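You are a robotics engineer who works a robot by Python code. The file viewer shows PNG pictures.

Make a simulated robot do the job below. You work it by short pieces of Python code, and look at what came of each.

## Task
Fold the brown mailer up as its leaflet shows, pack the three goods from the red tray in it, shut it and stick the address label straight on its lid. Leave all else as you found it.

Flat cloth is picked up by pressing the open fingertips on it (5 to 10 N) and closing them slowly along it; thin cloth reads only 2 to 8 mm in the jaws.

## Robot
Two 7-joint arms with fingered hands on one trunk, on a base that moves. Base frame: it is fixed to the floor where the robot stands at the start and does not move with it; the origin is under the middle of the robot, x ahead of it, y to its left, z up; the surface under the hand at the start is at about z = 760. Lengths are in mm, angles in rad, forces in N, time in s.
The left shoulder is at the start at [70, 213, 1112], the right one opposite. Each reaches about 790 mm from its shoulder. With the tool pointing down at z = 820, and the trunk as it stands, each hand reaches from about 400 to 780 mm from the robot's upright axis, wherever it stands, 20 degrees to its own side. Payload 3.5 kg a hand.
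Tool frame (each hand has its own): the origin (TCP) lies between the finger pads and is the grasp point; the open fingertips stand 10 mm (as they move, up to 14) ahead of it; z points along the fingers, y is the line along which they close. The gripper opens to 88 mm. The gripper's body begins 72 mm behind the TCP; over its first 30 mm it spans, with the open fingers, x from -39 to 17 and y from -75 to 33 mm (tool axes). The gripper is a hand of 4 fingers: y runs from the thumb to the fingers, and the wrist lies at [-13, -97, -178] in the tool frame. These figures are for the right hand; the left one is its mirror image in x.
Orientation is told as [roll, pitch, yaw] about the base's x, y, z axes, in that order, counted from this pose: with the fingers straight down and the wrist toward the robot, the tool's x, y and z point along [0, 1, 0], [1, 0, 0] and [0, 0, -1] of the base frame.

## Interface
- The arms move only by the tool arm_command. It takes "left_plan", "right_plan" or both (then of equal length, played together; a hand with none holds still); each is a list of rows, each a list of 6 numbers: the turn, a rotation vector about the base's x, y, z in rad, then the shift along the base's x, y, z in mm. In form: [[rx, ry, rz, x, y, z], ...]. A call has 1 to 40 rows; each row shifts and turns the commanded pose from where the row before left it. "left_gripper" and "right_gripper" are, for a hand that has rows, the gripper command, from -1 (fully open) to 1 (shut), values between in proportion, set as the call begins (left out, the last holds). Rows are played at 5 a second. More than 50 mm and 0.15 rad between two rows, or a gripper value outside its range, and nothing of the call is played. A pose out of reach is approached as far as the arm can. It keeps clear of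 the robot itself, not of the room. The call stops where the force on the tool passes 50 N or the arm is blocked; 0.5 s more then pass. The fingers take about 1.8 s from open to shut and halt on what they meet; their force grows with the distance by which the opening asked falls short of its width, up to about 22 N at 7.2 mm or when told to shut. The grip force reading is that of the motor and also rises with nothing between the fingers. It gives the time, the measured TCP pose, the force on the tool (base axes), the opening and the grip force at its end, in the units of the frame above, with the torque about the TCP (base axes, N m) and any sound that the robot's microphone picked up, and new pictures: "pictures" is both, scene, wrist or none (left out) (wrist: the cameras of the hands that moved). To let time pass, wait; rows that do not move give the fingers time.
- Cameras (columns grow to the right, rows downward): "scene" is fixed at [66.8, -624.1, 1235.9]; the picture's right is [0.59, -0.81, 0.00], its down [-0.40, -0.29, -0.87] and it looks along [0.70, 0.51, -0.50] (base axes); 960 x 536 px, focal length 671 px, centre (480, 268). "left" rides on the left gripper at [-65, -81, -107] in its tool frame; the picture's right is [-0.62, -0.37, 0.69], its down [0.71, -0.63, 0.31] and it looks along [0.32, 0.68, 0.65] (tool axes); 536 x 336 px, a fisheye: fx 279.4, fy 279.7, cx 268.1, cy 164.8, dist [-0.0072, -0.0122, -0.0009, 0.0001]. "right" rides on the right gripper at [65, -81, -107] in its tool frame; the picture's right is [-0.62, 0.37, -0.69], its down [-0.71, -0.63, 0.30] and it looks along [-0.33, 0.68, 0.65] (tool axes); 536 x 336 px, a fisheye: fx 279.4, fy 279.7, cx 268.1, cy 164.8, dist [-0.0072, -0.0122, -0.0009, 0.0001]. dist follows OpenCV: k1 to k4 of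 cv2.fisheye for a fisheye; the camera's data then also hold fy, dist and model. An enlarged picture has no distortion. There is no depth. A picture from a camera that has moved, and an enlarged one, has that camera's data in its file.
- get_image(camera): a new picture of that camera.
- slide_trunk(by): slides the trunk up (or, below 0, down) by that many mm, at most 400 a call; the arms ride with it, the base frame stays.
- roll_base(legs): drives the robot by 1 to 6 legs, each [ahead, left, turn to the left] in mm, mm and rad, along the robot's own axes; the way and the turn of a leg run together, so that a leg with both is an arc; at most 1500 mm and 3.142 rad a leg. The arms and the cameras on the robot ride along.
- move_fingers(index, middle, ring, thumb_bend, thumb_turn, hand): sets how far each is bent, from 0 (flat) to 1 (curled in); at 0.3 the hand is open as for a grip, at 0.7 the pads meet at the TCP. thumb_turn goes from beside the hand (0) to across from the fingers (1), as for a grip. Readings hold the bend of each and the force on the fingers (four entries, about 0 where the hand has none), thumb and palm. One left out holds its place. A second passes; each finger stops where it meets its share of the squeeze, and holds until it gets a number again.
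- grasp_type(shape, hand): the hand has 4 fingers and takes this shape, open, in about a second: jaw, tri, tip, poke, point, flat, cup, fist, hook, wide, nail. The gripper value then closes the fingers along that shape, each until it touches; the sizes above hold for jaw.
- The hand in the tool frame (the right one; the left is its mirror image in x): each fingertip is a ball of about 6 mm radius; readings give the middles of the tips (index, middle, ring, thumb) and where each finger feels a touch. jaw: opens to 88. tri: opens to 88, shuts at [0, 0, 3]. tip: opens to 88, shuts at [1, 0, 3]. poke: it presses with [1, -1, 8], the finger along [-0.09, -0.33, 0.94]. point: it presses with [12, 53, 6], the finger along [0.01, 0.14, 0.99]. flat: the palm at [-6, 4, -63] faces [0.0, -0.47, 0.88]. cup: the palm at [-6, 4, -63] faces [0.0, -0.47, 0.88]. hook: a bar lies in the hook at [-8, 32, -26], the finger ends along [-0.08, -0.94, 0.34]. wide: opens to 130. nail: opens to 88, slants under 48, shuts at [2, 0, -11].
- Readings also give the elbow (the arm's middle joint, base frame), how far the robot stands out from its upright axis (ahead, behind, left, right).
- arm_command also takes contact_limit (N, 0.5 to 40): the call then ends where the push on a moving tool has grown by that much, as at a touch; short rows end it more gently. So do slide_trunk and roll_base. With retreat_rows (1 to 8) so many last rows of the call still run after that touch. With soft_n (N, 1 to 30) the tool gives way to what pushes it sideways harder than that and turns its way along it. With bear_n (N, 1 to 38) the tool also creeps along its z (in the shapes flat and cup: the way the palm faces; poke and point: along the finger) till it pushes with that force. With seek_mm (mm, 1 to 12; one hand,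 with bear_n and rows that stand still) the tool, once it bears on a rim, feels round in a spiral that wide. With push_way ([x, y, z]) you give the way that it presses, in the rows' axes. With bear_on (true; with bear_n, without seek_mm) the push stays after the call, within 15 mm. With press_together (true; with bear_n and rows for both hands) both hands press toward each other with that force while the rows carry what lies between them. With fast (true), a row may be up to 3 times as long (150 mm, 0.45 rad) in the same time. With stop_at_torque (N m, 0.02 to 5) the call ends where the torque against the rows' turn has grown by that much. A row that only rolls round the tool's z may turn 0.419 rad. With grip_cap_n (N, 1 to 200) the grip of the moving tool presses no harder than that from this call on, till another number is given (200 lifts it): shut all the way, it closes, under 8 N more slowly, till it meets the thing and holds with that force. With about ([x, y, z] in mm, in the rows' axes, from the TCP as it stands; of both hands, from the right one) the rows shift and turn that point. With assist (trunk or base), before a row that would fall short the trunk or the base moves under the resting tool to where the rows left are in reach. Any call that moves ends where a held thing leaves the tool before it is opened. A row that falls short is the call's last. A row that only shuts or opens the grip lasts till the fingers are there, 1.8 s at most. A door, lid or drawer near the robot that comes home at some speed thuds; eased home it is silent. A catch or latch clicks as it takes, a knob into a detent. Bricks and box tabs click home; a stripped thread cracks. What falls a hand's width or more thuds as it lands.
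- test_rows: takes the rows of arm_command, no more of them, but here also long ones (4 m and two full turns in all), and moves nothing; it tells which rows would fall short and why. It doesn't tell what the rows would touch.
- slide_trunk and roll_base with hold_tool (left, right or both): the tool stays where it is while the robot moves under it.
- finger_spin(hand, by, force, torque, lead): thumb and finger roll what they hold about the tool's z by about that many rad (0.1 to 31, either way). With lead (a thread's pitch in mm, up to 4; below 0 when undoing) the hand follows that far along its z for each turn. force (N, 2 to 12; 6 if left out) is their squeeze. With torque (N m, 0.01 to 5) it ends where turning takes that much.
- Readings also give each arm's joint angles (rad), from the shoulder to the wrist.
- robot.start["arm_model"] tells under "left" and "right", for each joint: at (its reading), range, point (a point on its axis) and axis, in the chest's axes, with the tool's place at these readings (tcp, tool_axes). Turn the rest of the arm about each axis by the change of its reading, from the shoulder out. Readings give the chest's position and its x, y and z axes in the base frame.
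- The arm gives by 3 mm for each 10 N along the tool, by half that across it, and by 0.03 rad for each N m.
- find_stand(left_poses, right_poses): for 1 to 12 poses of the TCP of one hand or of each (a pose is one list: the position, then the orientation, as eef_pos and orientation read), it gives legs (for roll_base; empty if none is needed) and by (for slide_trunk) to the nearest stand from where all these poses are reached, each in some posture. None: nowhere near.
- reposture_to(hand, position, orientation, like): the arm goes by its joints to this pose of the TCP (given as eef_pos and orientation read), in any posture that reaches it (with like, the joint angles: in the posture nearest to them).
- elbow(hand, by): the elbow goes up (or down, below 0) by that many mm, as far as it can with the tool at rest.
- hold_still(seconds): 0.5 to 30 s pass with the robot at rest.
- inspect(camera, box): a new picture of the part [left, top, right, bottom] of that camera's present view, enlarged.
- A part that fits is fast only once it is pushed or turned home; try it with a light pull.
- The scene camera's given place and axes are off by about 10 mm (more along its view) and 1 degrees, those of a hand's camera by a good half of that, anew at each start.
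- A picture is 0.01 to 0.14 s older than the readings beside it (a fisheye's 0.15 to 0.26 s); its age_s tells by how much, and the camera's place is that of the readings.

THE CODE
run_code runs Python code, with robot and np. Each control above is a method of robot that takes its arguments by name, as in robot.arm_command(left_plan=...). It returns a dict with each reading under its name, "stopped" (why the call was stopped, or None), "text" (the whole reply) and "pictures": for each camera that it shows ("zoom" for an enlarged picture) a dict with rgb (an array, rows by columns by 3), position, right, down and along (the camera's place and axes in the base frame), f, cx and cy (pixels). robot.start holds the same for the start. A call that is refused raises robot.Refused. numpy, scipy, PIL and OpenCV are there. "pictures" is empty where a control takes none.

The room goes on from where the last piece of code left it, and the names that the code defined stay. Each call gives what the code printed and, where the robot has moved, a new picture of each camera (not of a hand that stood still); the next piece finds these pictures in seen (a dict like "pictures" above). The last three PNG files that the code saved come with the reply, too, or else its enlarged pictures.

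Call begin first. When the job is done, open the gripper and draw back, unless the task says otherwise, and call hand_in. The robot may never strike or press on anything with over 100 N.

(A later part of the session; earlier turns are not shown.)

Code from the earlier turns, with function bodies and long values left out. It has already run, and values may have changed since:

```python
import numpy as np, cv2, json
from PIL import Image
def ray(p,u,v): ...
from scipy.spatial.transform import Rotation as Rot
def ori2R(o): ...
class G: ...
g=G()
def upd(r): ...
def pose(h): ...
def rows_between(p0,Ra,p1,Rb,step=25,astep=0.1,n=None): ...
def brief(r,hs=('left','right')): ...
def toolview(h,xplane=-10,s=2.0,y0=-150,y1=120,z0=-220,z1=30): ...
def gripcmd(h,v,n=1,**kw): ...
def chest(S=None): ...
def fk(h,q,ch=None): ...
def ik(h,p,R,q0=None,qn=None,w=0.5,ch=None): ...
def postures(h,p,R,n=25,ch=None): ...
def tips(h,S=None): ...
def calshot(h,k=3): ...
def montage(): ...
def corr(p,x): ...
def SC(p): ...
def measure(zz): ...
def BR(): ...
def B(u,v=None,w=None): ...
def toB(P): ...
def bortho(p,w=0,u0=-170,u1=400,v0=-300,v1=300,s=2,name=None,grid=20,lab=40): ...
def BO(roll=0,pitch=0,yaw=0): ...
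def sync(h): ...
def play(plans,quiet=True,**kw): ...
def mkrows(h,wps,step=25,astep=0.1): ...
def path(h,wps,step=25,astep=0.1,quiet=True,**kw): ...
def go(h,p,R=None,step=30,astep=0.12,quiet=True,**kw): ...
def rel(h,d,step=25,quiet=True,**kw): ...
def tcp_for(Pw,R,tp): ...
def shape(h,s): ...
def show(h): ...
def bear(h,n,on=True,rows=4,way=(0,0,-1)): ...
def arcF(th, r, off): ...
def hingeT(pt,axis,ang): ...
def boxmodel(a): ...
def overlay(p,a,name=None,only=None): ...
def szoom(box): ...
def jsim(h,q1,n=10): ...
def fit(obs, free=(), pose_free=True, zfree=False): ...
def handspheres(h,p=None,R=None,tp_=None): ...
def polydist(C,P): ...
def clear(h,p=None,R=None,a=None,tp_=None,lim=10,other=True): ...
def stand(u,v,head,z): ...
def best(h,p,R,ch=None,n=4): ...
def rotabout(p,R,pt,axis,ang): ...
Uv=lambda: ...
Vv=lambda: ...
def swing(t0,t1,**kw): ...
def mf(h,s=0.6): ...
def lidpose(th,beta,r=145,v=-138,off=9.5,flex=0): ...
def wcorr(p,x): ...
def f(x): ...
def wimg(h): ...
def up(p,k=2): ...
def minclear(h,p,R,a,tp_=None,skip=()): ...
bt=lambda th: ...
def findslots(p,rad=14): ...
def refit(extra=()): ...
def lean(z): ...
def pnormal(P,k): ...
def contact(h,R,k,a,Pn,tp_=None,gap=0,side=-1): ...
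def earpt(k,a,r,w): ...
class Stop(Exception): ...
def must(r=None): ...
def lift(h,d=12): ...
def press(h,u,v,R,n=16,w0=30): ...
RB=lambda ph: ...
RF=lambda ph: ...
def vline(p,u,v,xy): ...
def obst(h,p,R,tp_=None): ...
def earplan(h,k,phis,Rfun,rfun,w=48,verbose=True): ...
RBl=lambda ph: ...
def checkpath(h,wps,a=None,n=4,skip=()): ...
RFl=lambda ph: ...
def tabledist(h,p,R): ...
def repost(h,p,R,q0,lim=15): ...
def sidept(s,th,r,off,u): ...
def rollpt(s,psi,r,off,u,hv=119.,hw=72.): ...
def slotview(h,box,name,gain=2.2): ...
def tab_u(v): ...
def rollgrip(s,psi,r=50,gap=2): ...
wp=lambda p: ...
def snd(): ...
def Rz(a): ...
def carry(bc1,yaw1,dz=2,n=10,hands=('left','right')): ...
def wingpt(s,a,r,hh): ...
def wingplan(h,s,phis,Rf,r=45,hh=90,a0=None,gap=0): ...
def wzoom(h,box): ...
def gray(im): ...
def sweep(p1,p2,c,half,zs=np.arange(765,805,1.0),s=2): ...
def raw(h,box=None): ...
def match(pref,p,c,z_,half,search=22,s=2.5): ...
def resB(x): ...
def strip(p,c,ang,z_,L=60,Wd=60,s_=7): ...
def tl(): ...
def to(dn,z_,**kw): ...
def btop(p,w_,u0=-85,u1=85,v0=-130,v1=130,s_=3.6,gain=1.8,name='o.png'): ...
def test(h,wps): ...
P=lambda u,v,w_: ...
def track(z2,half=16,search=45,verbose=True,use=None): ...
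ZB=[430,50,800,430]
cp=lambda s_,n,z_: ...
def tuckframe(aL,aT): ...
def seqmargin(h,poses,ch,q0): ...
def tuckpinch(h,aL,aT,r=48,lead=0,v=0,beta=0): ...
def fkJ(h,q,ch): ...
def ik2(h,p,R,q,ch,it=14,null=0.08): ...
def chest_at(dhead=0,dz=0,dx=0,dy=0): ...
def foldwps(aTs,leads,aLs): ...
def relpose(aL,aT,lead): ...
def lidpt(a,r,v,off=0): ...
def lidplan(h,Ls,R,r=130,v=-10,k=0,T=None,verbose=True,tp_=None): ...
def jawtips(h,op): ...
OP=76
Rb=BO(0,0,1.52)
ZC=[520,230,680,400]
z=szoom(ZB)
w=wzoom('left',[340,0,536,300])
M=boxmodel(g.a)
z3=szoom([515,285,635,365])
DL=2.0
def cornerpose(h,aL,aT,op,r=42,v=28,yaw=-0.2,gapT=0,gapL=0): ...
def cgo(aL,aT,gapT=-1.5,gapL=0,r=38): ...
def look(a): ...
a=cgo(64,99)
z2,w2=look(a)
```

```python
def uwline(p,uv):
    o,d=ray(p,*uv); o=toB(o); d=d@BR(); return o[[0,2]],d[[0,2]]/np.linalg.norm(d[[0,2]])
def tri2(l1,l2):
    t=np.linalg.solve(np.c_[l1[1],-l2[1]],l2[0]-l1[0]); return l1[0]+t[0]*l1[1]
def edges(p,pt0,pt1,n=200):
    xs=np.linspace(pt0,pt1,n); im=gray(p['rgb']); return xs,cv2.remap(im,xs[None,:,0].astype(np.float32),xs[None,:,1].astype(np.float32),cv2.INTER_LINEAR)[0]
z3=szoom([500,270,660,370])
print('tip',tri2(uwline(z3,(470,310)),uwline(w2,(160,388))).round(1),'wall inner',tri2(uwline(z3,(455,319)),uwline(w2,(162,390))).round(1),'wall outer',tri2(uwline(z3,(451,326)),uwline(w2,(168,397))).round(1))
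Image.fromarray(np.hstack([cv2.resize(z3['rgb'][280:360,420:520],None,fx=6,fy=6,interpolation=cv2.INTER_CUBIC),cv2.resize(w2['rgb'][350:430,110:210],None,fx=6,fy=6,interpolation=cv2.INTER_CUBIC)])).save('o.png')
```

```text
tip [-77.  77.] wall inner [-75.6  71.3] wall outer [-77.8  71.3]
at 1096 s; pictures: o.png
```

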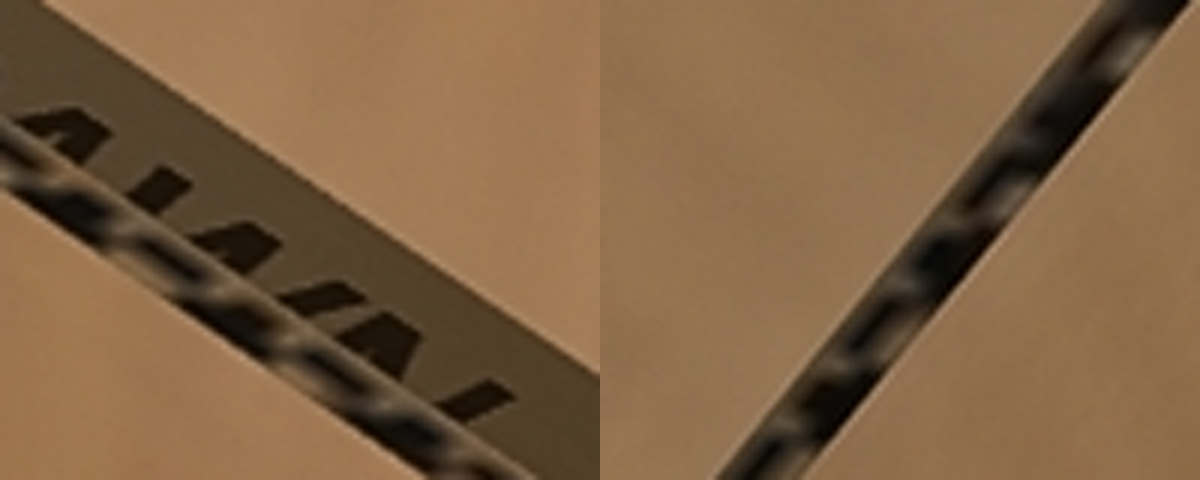

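```python
print('tip',tri2(uwline(z3,(470,308.7)),uwline(w2,(160,390.8))).round(1),'wall inner',tri2(uwline(z3,(453.3,320.8)),uwline(w2,(161.7,391.7))).round(1))
a=cgo(64.3,102); a=cgo(65.8,102); show('right'); z2,w2=look(a)
z3=szoom([500,270,660,370])
Image.fromarray(np.hstack([cv2.resize(z3['rgb'][280:360,420:520],None,fx=6,fy=6,interpolation=cv2.INTER_CUBIC),cv2.resize(w2['rgb'][350:430,110:210],None,fx=6,fy=6,interpolation=cv2.INTER_CUBIC)])).save('o.png')
```

```text
tip [-77.9  78.2] wall inner [-75.5  70.6]
64.3 102 [-28.6  18.2 111.4] l tcp [-31.4, 18.6, 110.4] tips [[10.9, 5.2, 111.1], [12.9, 19.2, 111.4], [16.1, 32.1, 115.1], [-75.9, 27.0, 105.1]] F [-4.1, 2.6, 2.9] ff [0.3, 0.1, 0.0, 0.0, 4.2, 0.0] w 74.6 q [2.09, -0.21, 0.69, 2.0, 0.66, 0.58, 0.21]
65.8 102 [-29.6  18.2 108.5] l tcp [-31.1, 19.3, 108.0] tips [[11.1, 5.7, 110.1], [13.1, 19.6, 110.4], [16.3, 32.6, 114.1], [-74.5, 28.7, 99.8]] F [-3.8, 1.4, 1.0] ff [0.0, 0.0, 0.1, 0.1, 4.1, 0.1] w 76.4 q [2.06, -0.19, 0.71, 2.01, 0.71, 0.64, 0.21]
r tcp [85.6, 13.8, 54.7] tips [[82.3, 62.8, 52.9], [96.4, 62.5, 52.4], [110.2, 62.9, 55.3], [83.2, -41.2, 56.9]] F [2.5, -0.6, 0.4] ff [1.3, 0.1, 0.0, 0.1, 1.8, 0.0] w 85.7 q [1.49, 0.29, 1.14, 1.04, 0.55, -0.49, -2.02]
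box [ 675.3 -333.6  763. ] yaw -19.29 moved [ 0.3 -0.2  0. ] -0.01 [(2, 0.91), (3, 0.96), (4, 0.91), (5, 0.98)] [ 0.1 -0.4 -0.2  0.5  0.2 -0.1 -0.1 -0.1]
at 1097 s; pictures: scene, left, z.png, ov2.png, o.png
```

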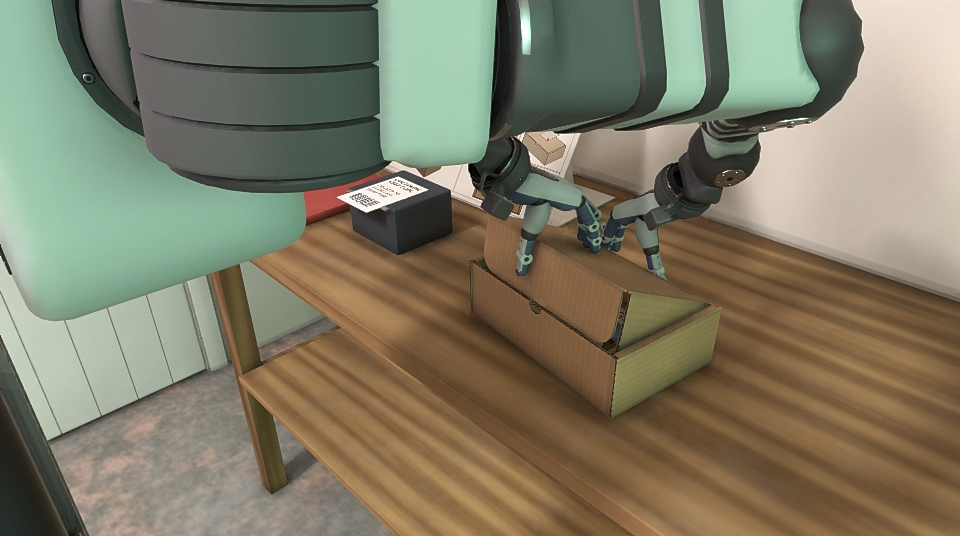

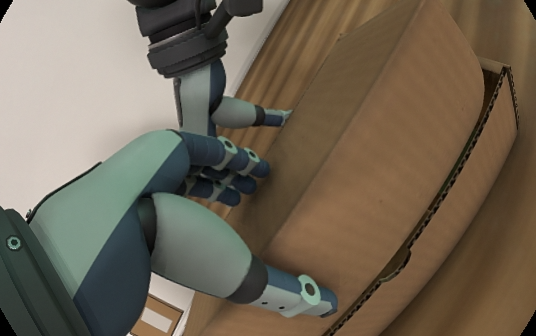

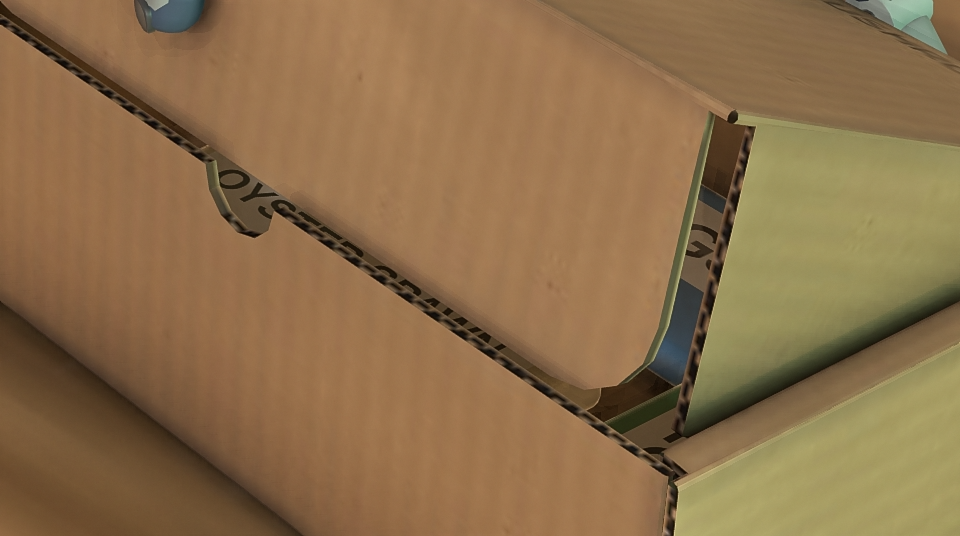

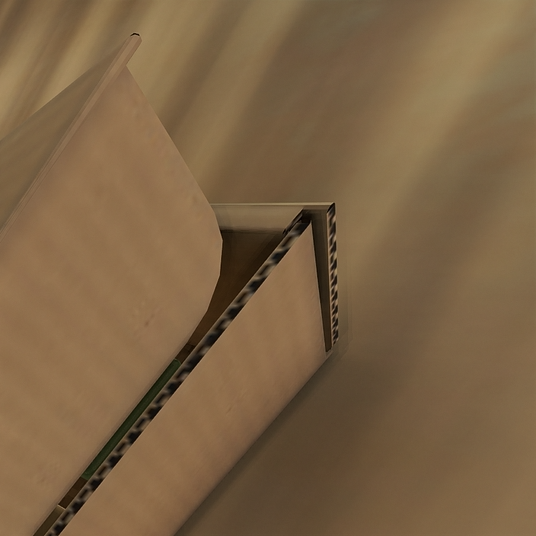

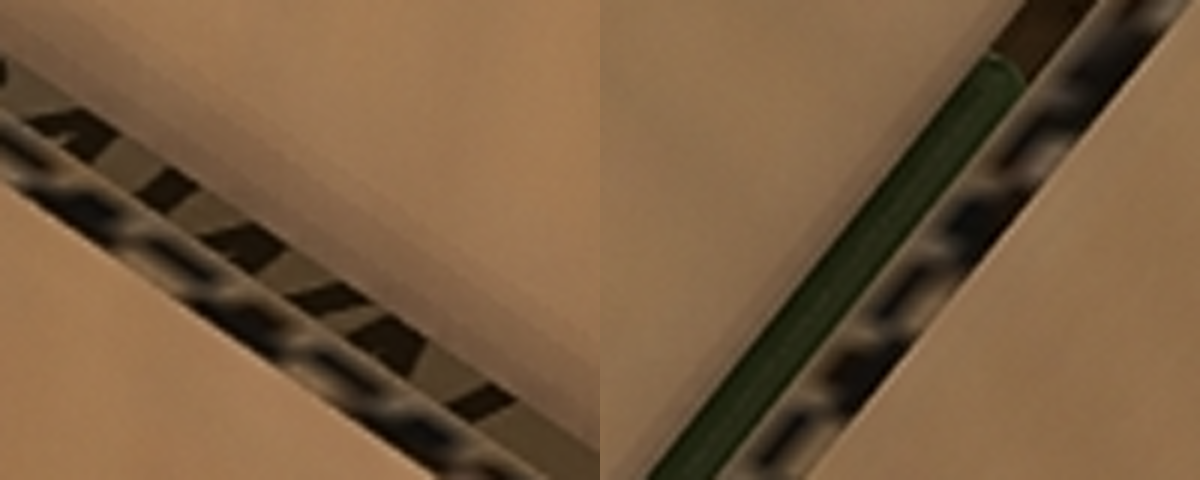

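```python
a=cgo(68,101,gapL=-0.5); a=cgo(70.5,100,gapL=-1); show('right'); z2,w2=look(a)
```

```text
68 101 [-31.6  18.2 104.3] l tcp [-32.3, 18.6, 104.4] tips [[9.9, 5.2, 108.0], [11.8, 19.2, 108.4], [14.8, 32.1, 112.3], [-73.8, 27.0, 94.5]] F [-3.1, 1.3, 1.8] ff [0.2, 0.0, 0.0, 0.0, 3.6, 0.1] w 74.4 q [2.02, -0.2, 0.73, 2.02, 0.77, 0.7, 0.24]
70.5 100 [-33.5  18.2  99.4] l tcp [-34.1, 17.1, 98.8] tips [[8.0, 3.9, 103.9], [9.8, 17.9, 104.4], [12.6, 30.8, 108.4], [-75.2, 25.4, 87.5]] F [-2.0, -0.1, 1.6] ff [0.7, 0.0, 0.1, 0.1, 2.9, 0.0] w 74.4 q [1.96, -0.18, 0.77, 2.01, 0.87, 0.78, 0.26]
r tcp [85.1, 13.9, 54.5] tips [[81.9, 64.3, 52.7], [95.8, 62.7, 52.2], [109.7, 63.1, 55.1], [82.8, -41.0, 56.7]] F [2.6, -0.5, -1.0] ff [0.9, 0.0, 0.0, 0.0, 1.9, 0.1] w 84.0 q [1.49, 0.29, 1.14, 1.05, 0.55, -0.49, -2.02]
box [ 675.3 -333.6  763. ] yaw -19.29 moved [0. 0. 0.] 0.00 [(2, 0.89), (3, 0.96), (4, 0.9), (5, 0.98)] [ 0.1 -0.4 -0.2  0.5  0.2 -0.1 -0.1 -0.1]
at 1099 s; pictures: scene, left, ov.png, z.png, ov2.png
```

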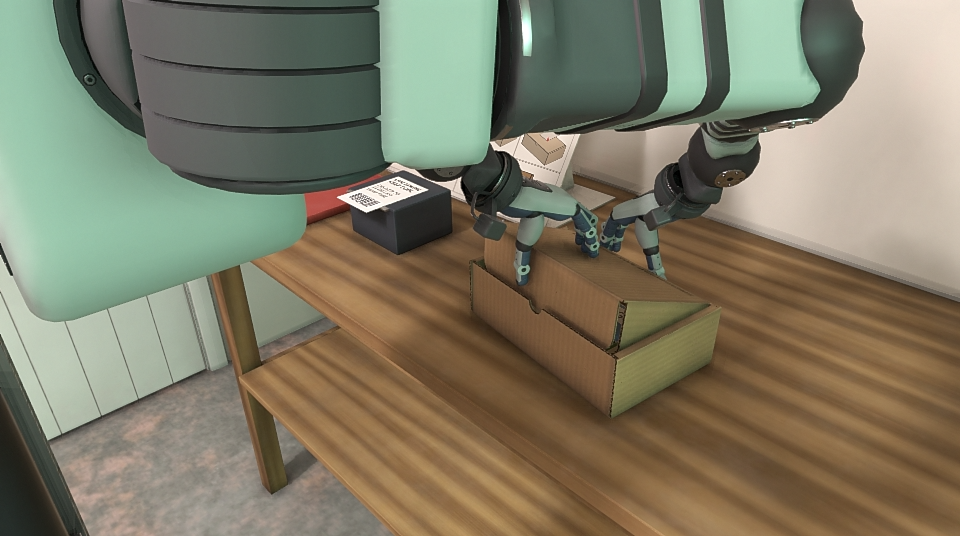

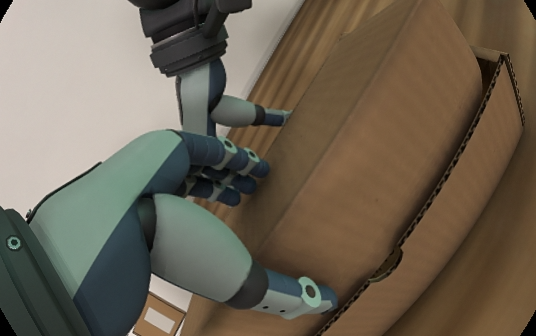

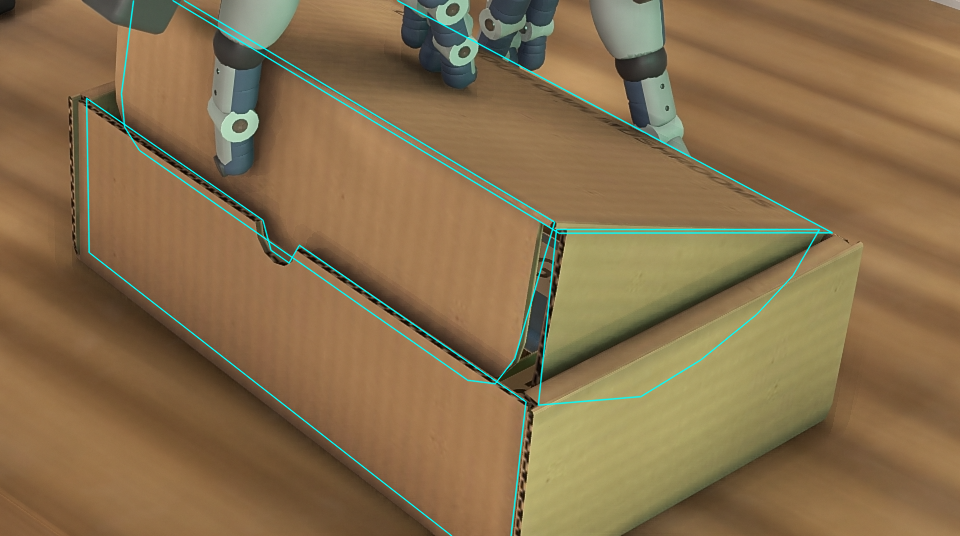

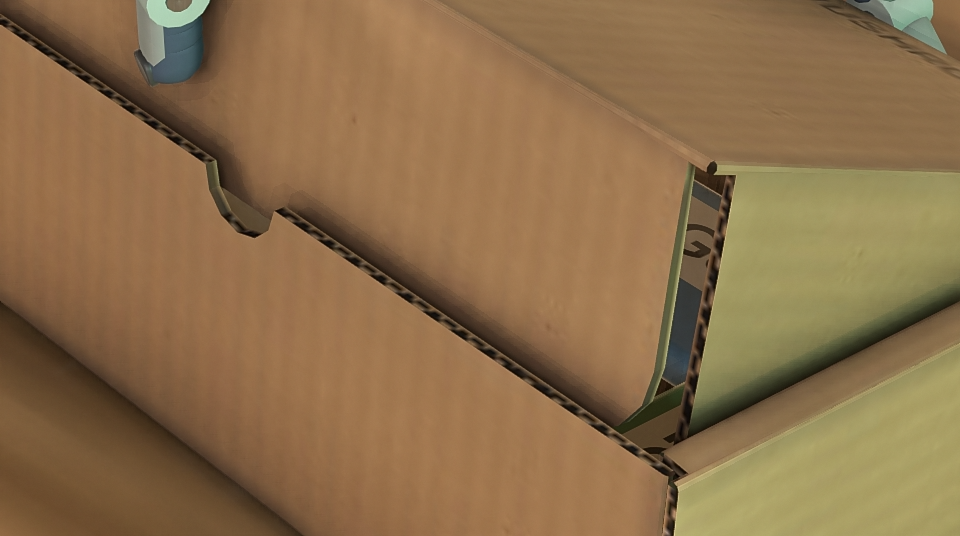

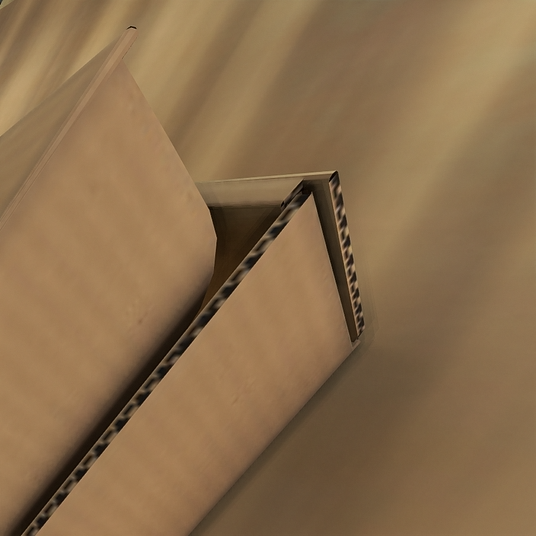

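```python
h='left'
def lidpress(L_,r,pit,v=8,yaw=-0.2,extra=0):
    a=dict(g.a); a['L']=L_; R=BR()@Rot.from_rotvec([0,-pit,0]).as_matrix()@ori2R([0,0,yaw]); T=jawtips('left',OP)
    p=tcp_for(B(lidpt(a,r,v,9.2-extra)),R,T[0]); l0=lidpt(a,0,0); nl=lidpt(a,0,0,1)-l0
    m=((toB(p+T[:3]@R.T)-l0)@nl).min()-9.2+extra
    return p-BR()@nl*m,R
for L_,r_,pit in ((72.5,86,0.22),(76,100,0.12),(81,110,0.04),(85,112,0.0),(88,112,-0.03)):
    p,R=lidpress(L_,r_,pit,extra=1)
    for tr in range(2):
        go(h,p,R,step=3,astep=0.04,contact_limit=8)
        if g.ok or 'held thing' not in str(g.S['stopped']): break
    print(L_,snd(),end=' '); show(h)
    if not g.ok: break
g.a.update(L=L_,T=92)
z=szoom(ZB); track(z,use=(2,3,4,5)); z2=szoom([460,230,730,420]); Image.fromarray(z2['rgb']).save('z.png')
```

```text
72.5 [] l tcp [-41.4, 21.2, 99.0] tips [[0.6, 7.9, 105.4], [3.4, 21.6, 105.6], [5.1, 34.9, 109.9], [-81.3, 28.2, 87.3]] F [0.6, -1.6, 1.0] ff [1.2, 0.2, 0.0, 0.1, 0.8, 0.1] w 74.8 q [1.94, -0.2, 0.77, 2.05, 0.94, 0.84, 0.35]
76 [] l tcp [-57.3, 21.4, 103.8] tips [[-15.0, 8.1, 105.9], [-12.1, 21.7, 105.8], [-10.0, 35.0, 109.9], [-99.4, 30.2, 96.5]] F [1.5, 0.1, 2.2] ff [2.5, 0.2, 0.0, 0.0, 0.1, 0.0] w 74.0 q [1.98, -0.15, 0.8, 2.08, 0.88, 0.73, 0.29]
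81 [] l tcp [-70.0, 22.2, 99.7] tips [[-27.9, 9.3, 97.7], [-24.8, 22.4, 98.2], [-22.3, 35.8, 102.2], [-112.5, 31.0, 95.7]] F [0.1, 0.0, 2.3] ff [2.0, 0.4, 0.0, 0.1, 0.1, 0.1] w 75.2 q [1.99, -0.13, 0.82, 2.09, 0.85, 0.65, 0.26]
85 [] l tcp [-73.3, 22.1, 94.9] tips [[-32.2, 8.4, 92.2], [-25.9, 23.4, 92.1], [-25.6, 35.9, 95.6], [-115.9, 30.7, 92.4]] F [1.1, 1.1, 3.0] ff [0.3, 3.1, 0.0, 0.0, 0.0, 0.0] w 73.8 q [1.98, -0.11, 0.82, 2.08, 0.82, 0.62, 0.22]
88 [] l tcp [-74.4, 21.3, 89.6] tips [[-32.1, 7.8, 86.0], [-29.4, 21.4, 85.3], [-26.7, 35.0, 89.0], [-117.1, 30.0, 88.4]] F [1.2, -0.2, 3.1] ff [0.0, 4.1, 0.0, 0.1, 0.0, 0.0] w 73.7 q [1.97, -0.11, 0.81, 2.06, 0.8, 0.59, 0.19]
box [ 660.7 -326.3  763. ] yaw -20.27 moved [-16.3   1.7   0. ] -0.98 [(2, 0.79), (3, 0.84), (5, 0.87)] [ 0.  -2.1 -0.1  2.3  0.1 -0.1]
at 1106 s; pictures: scene, left, z.png
```

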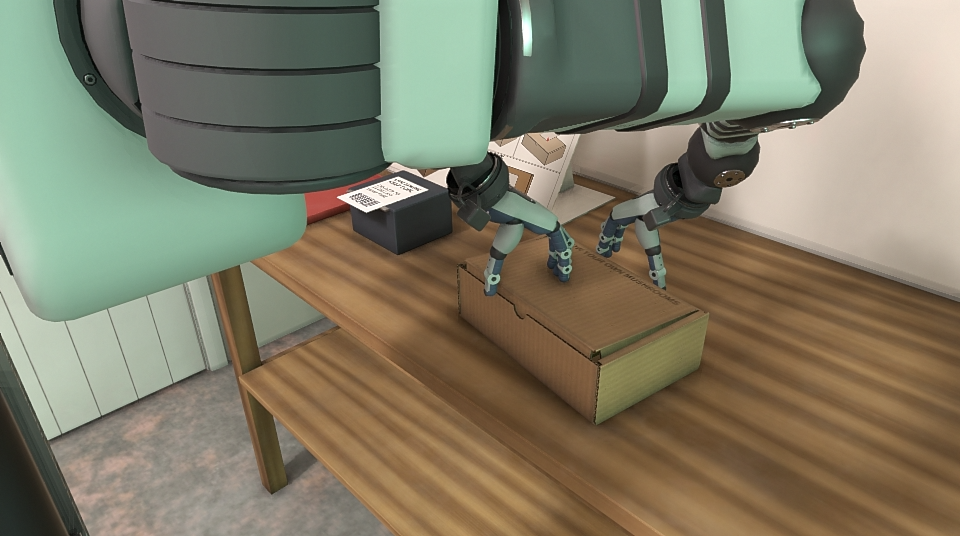

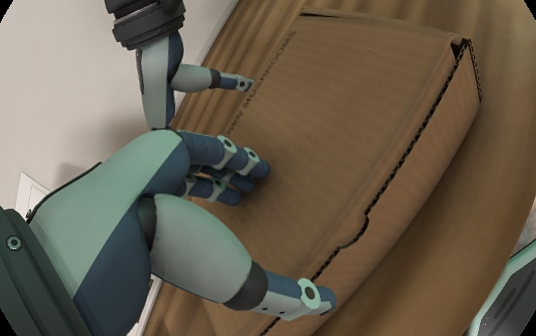

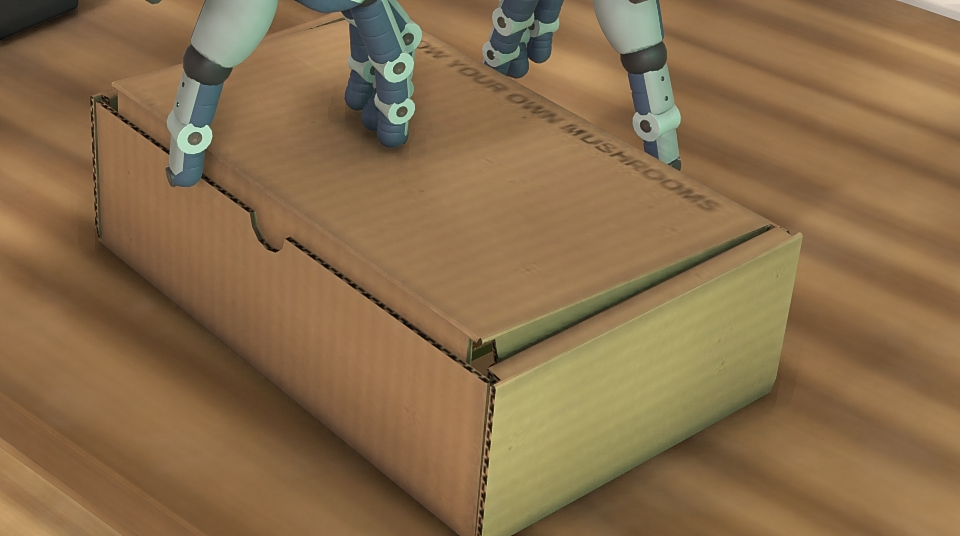

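```python
sync(h)
for k in range(7):
    rel(h,(0,0,-2),step=2,contact_limit=6); print(snd(),end=' '); show(h)
    if not g.ok or sum(g.S['left_finger forces'][:3])>8.5: break
print(mf(h,3),snd()); show(h)
z2=szoom([460,230,730,420]); Image.fromarray(z2['rgb']).save('z.png')
```

```text
[] l tcp [-57.4, 18.3, 87.6] tips [[-14.8, 5.6, 83.9], [-14.2, 19.2, 82.1], [-9.9, 32.9, 86.9], [-100.2, 26.3, 86.4]] F [-0.5, -0.7, 3.9] ff [0.0, 3.2, 0.0, 0.0, 0.0, 0.0] w 73.8 q [1.96, -0.11, 0.81, 2.06, 0.8, 0.59, 0.19]
[] l tcp [-57.6, 18.6, 86.9] tips [[-15.0, 5.8, 83.2], [-13.9, 19.7, 83.6], [-10.1, 33.1, 86.2], [-100.4, 26.6, 85.7]] F [-0.1, -0.5, 2.9] ff [0.0, 2.9, 0.1, 0.0, 0.0, 0.1] w 73.3 q [1.96, -0.11, 0.8, 2.05, 0.79, 0.6, 0.19]
[] l tcp [-58.8, 18.1, 83.5] tips [[-16.2, 5.4, 79.9], [-13.9, 20.0, 79.9], [-11.3, 32.7, 82.9], [-101.6, 26.1, 82.3]] F [-0.1, 0.4, 2.6] ff [0.1, 2.4, 0.1, 0.0, 0.0, 0.1] w 73.7 q [1.96, -0.11, 0.8, 2.05, 0.79, 0.6, 0.19]
[] l tcp [-59.4, 17.7, 80.9] tips [[-16.8, 4.9, 77.2], [-15.0, 19.5, 75.7], [-11.9, 32.2, 80.2], [-102.2, 25.7, 79.7]] F [0.2, -1.2, 3.9] ff [0.0, 3.2, 0.1, 0.1, 0.0, 0.1] w 73.8 q [1.95, -0.11, 0.8, 2.05, 0.79, 0.61, 0.18]
[] l tcp [-58.6, 18.6, 80.7] tips [[-16.1, 5.8, 77.3], [-14.8, 21.1, 77.2], [-11.1, 33.1, 80.3], [-101.4, 26.6, 79.2]] F [-1.0, -0.2, 6.7] ff [0.1, 6.7, 0.1, 0.1, 0.0, 0.0] w 73.2 q [1.94, -0.12, 0.79, 2.05, 0.79, 0.61, 0.19]
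  >> stopped in row 1 (left hand): the force on the tool changed by as much as was asked; the commanded pose now lies on the row's line, as far along as the tool got
[] l tcp [-58.7, 18.4, 81.1] tips [[-16.1, 5.8, 77.7], [-13.7, 19.9, 76.3], [-11.2, 33.1, 80.7], [-101.5, 26.2, 79.6]] F [-1.1, 0.3, 4.6] ff [0.0, 4.6, 0.1, 0.0, 0.1, 0.1] w 74.7 q [1.95, -0.12, 0.79, 2.05, 0.8, 0.61, 0.2]
[-1.01  1.25  4.43] []
l tcp [-58.6, 18.5, 80.6] tips [[-16.1, 5.5, 76.9], [-13.9, 19.1, 76.2], [-11.1, 32.8, 79.8], [-101.4, 26.7, 79.4]] F [-0.1, 1.5, 2.8] ff [0.1, 3.6, 0.0, 0.0, 0.0, 0.0] w 73.6 q [1.95, -0.11, 0.79, 2.05, 0.78, 0.61, 0.18]
at 1115 s; pictures: scene, left, z.png
```

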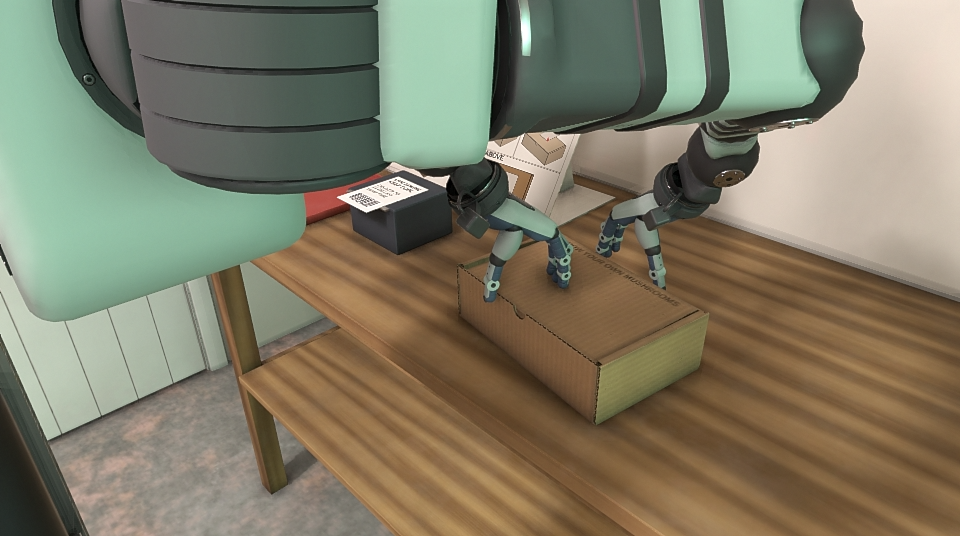

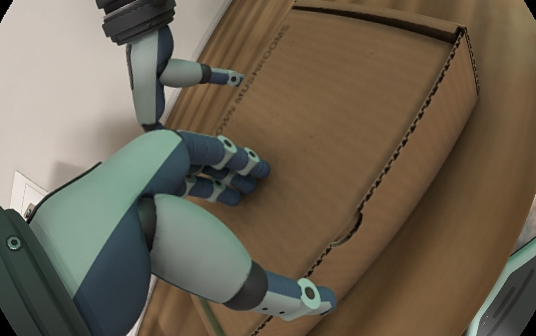

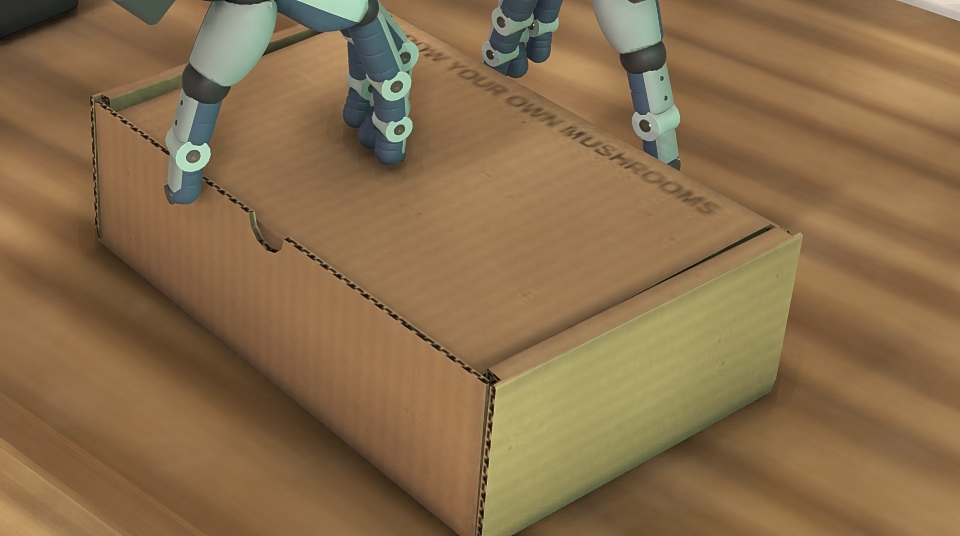

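```python
print(mf(h,5))
sync(h)
for k in range(3): rel(h,(0,0,3),step=3); show(h)
sync(h); rel(h,(0,0,25),step=8)
wr=[(g.cmd['right'][0]+BR()@np.array([8,0,50]),Rb),(B(60,-200,200),BO(0,0,1.4)),(B(-20,-290,260),BO(0,0,1.4))]
g.a.update(L=91.4,T=90)
m=checkpath('right',wr)
if g.reach: path('right',wr,step=25)
mf(h,3)
ZD=[440,220,740,440]
z2=szoom(ZD); Image.fromarray(z2['rgb']).save('z.png'); overlay(z2,g.a,'ov.png',only=('L','F','Or','Ol','B'))
```

```text
[-0.14  1.25  4.21]
l tcp [-59.5, 17.2, 82.3] tips [[-17.1, 4.3, 78.4], [-14.9, 17.8, 77.7], [-12.0, 31.5, 81.3], [-102.3, 25.4, 81.4]] F [-0.2, -0.7, 0.3] ff [0.0, 0.0, 0.0, 0.0, 0.0, 0.1] w 74.6 q [1.96, -0.11, 0.8, 2.05, 0.78, 0.6, 0.18]
l tcp [-58.8, 17.6, 87.0] tips [[-16.3, 4.6, 83.1], [-14.0, 18.7, 82.4], [-11.3, 31.9, 86.0], [-101.6, 25.8, 86.1]] F [-0.4, -0.3, -0.1] ff [0.0, 0.0, 0.0, 0.0, 0.0, 0.1] w 74.6 q [1.96, -0.1, 0.8, 2.06, 0.78, 0.59, 0.18]
l tcp [-57.9, 18.0, 88.6] tips [[-15.4, 5.1, 84.7], [-13.1, 19.2, 84.0], [-10.4, 32.3, 87.6], [-100.7, 26.2, 87.7]] F [-0.5, -0.6, -0.8] ff [0.0, 0.0, 0.1, 0.0, 0.0, 0.0] w 74.6 q [1.97, -0.1, 0.81, 2.06, 0.78, 0.58, 0.18]
[(13.1, 'L:f0@0'), (173.0, 'leaf:f2@0'), (58.0, 'hand@0')]
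every row is in reach
at 1133 s; pictures: scene, right, left, z.png, ov.png
```

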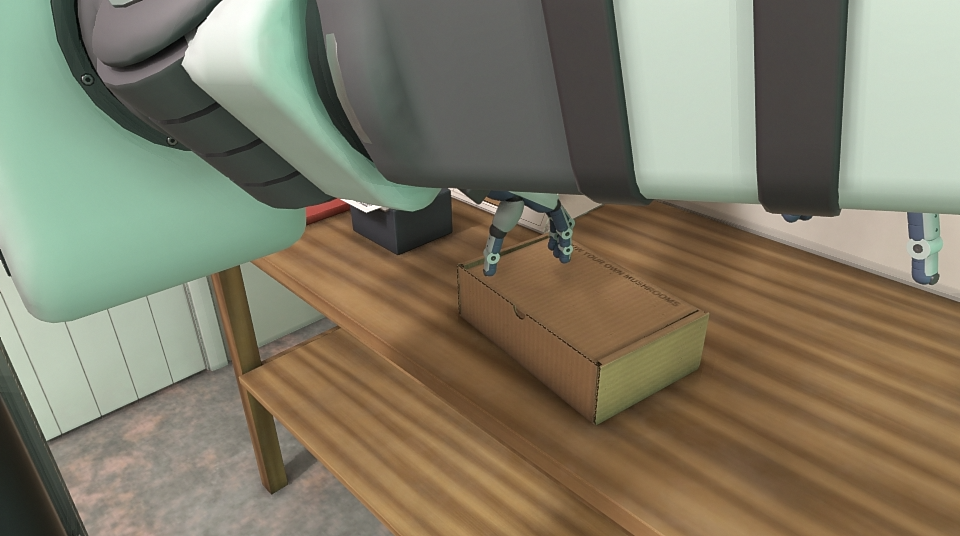

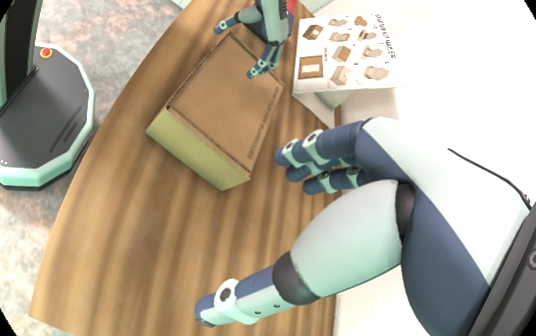

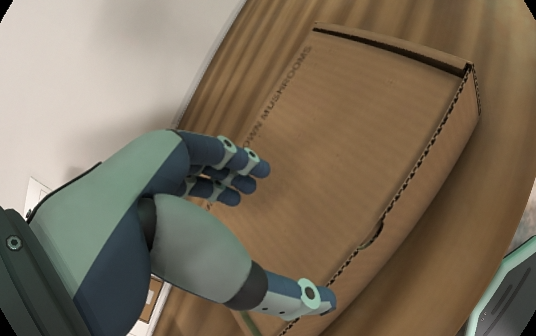

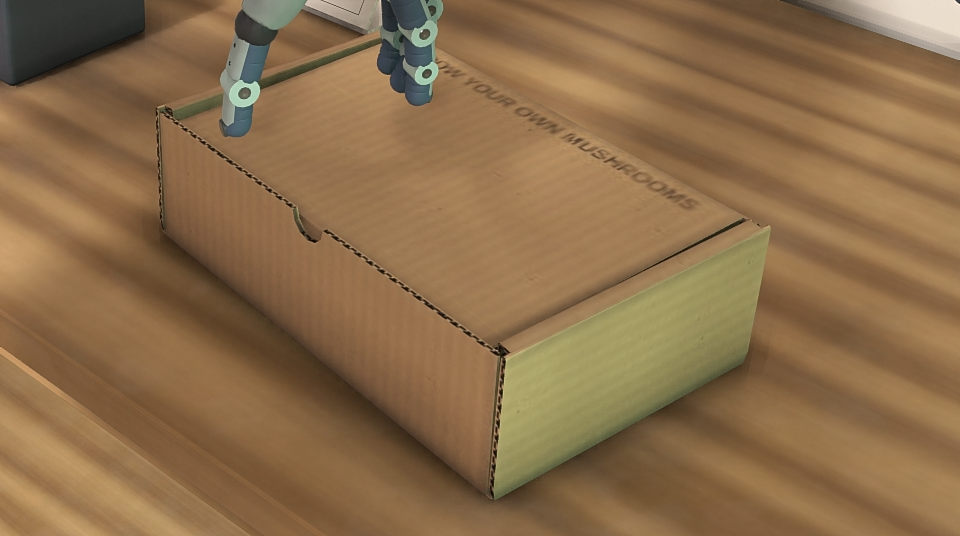

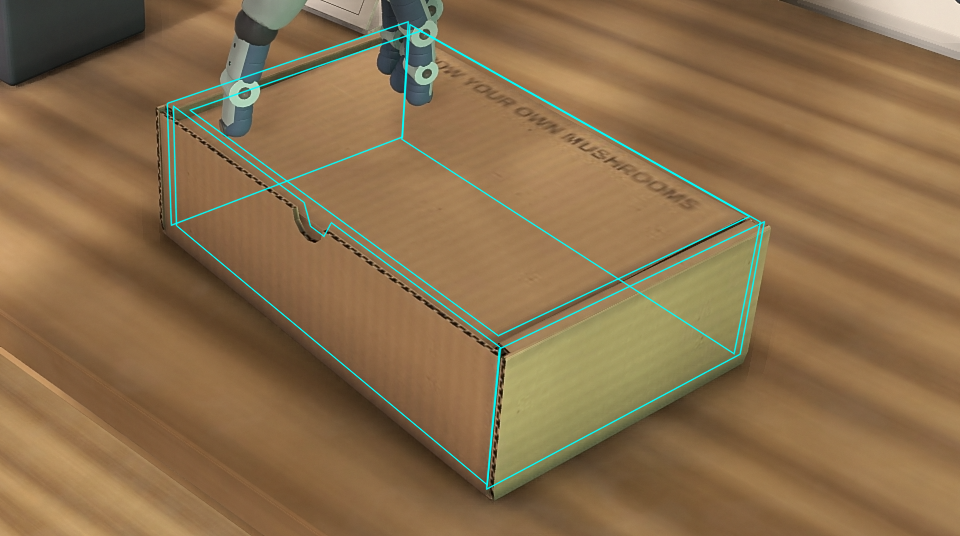

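```python
r=upd(robot.elbow(hand='right',by=120)); sync('right'); show('right')
h='left'
wl=[(B(-30,60,170),BO(0,0,-.2)),(np.array([740,-60,960.]),ori2R([0,0,-.3])),(np.array([760,110,950.]),ori2R([0,0.0,-.2]))]
m=checkpath(h,wl)
if m>10 and g.reach: path(h,wl,step=28); must(); mf(h,0.5); show(h)
pL1=wimg(h); Image.fromarray(up(pL1,2)['rgb']).save('pL.png')
```

```text
r tcp [-20.9, -291.6, 260.3] tips [[-17.5, -241.3, 258.3], [-3.3, -244.4, 256.5], [9.9, -246.2, 260.8], [-29.5, -341.6, 259.7]] F [-0.2, 0.7, -0.1] ff [0.0, 0.1, 0.0, 0.0, 0.1, 0.1] w 81.4 q [2.9, 0.92, -0.08, 1.91, 0.31, -0.82, -1.9]
[(48.3, 'L:tip1@0'), (110.0, 'dispTop:tip1@2'), (227.0, 'hand@0')]
every row is in reach
l tcp [-59.6, 442.9, 187.4] tips [[-15.2, 444.9, 184.7], [-17.7, 458.9, 184.2], [-19.6, 472.2, 187.9], [-102.6, 436.3, 185.2]] F [0.4, -0.2, 0.9] ff [0.0, 0.0, 0.0, 0.0, 0.1, 0.0] w 74.6 q [2.93, 1.33, 0.03, 2.03, 0.75, 0.21, -1.04]
at 1142 s; pictures: scene, left, pL.png
```

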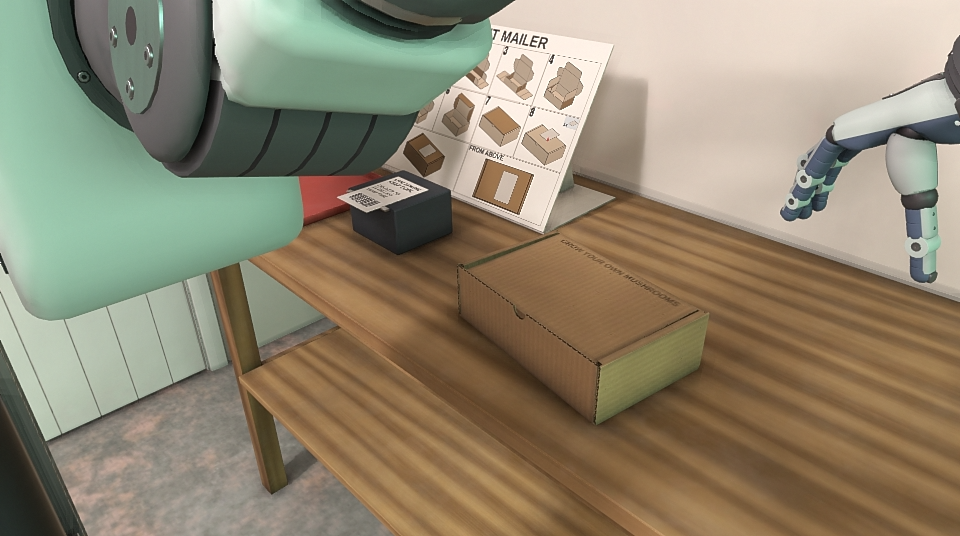

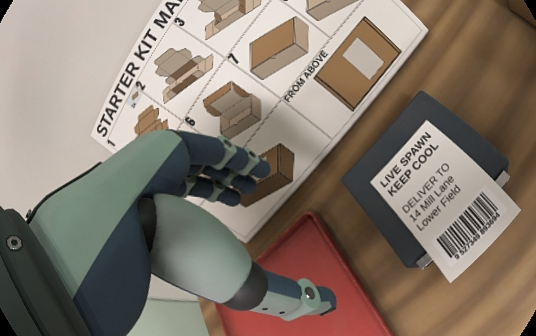

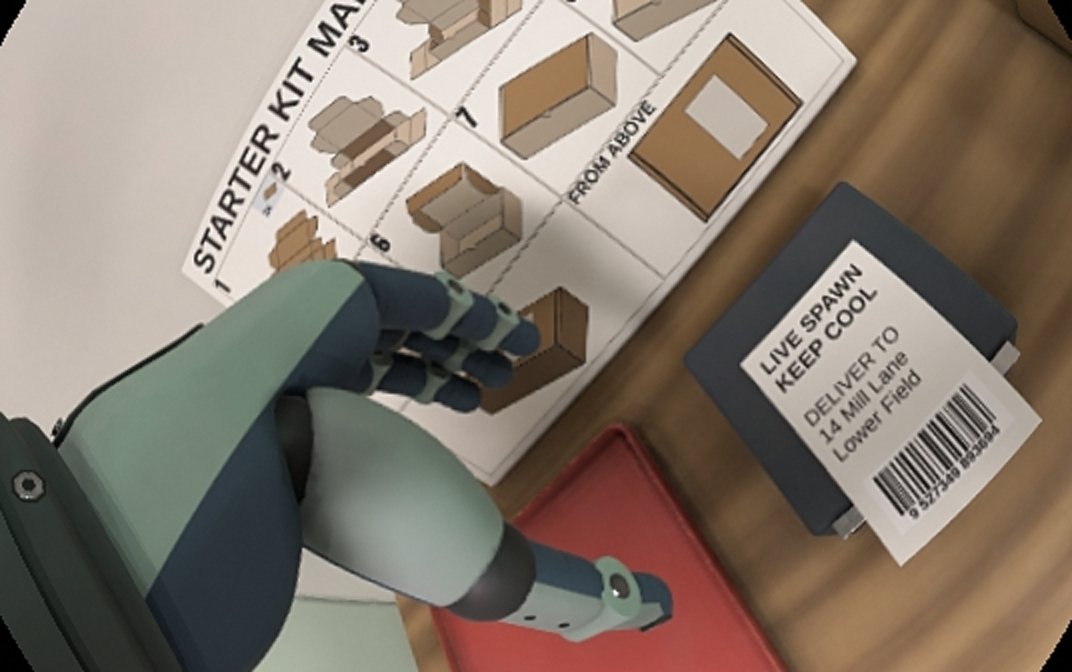

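```python
zl=wzoom(h,[295,0,425,125]); Image.fromarray(np.clip(zl['rgb']*1.25,0,255).astype(np.uint8)).save('a.png')
zs=szoom([470,100,600,230]); Image.fromarray(zs['rgb']).save('b.png')
zd=szoom([330,160,460,260]); Image.fromarray(np.clip(zd['rgb']*1.2,0,255).astype(np.uint8)).save('c.png')
zL1=wzoom(h,[335,85,536,295])
```

```text
at 1145 s; pictures: a.png, b.png, c.png
```

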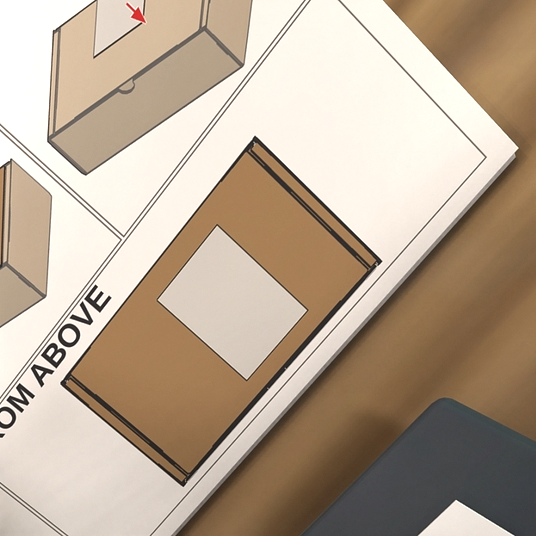

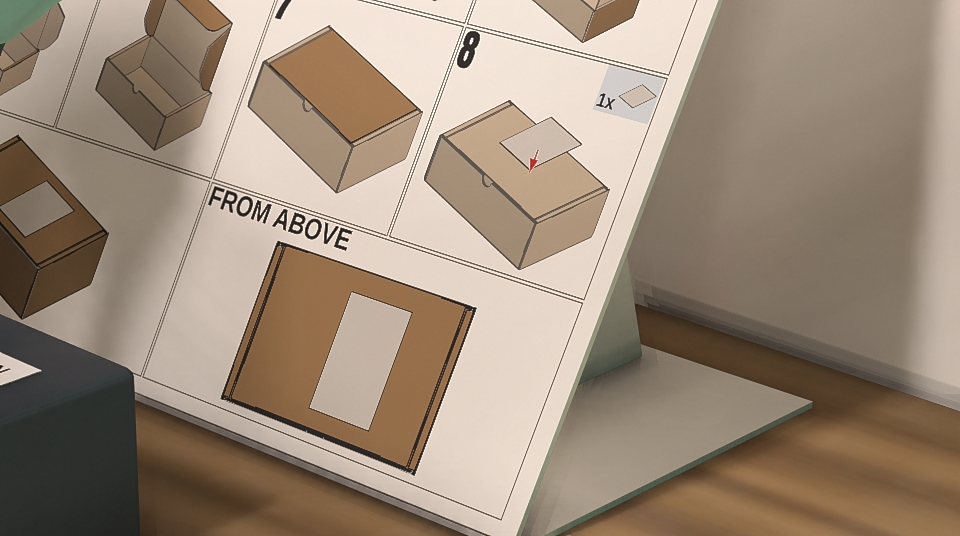

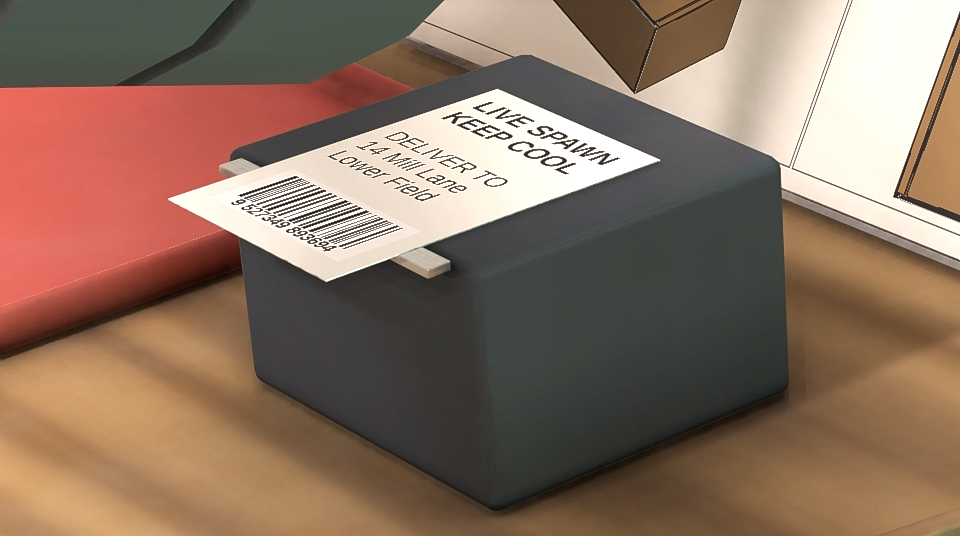

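```python
dst=np.float32([[79,124.5],[79,-124.5],[-79,-124.5],[-79,124.5]])
for src,lab in (([(62,382),(255,138),(381,262),(184,485)],[(157,300),(218,225),(307,311),(248,381)]),([(279,241),(476,308),(415,474),(222,398)],[(351,292),(412,313),(370,431),(309,408)])):
    Hm=cv2.getPerspectiveTransform(np.float32(src),dst); o=cv2.perspectiveTransform(np.float32([lab]),Hm)[0]; print(o.round(1).tolist(),o.mean(0))
def quad(p,thr=None,seed=None):
    im=p['rgb'].astype(np.float32); gy=im.min(2)
    m=(gy>thr).astype(np.uint8); m=cv2.morphologyEx(m,cv2.MORPH_OPEN,np.ones((2,2),np.uint8))
    cs,_=cv2.findContours(m,cv2.RETR_EXTERNAL,cv2.CHAIN_APPROX_NONE)
    c=[c for c in cs if cv2.pointPolygonTest(c,seed,False)>=0][0]; return c[:,0]
Image.fromarray(zL1['rgb']).save('a.png')
go(h,np.array([745,10,905.]),ori2R([0,0,-.6]),step=25); must(); mf(h,0.6); show(h)
pL2=wimg(h); Image.fromarray(up(pL2,2)['rgb']).save('b.png')
```

```text
[[57.29999923706055, 18.600000381469727], [56.79999923706055, -58.29999923706055], [-57.0, -57.0], [-58.400001525878906, 18.100000381469727]] [ -0.33323002 -19.634491  ]
[[55.900001525878906, 19.200000762939453], [56.099998474121094, -57.5], [-57.599998474121094, -58.79999923706055], [-58.099998474121094, 18.799999237060547]] [ -0.9370737 -19.582016 ]
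l tcp [-37.8, 344.2, 141.9] tips [[3.8, 328.6, 139.0], [7.0, 342.6, 138.5], [10.5, 355.5, 142.3], [-80.0, 355.0, 139.9]] F [1.0, 0.9, -0.7] ff [0.1, 0.0, 0.0, 0.1, 0.1, 0.0] w 74.6 q [2.41, 1.11, 0.28, 2.07, 0.38, 0.17, -1.2]
at 1149 s; pictures: scene, left, a.png, b.png
```

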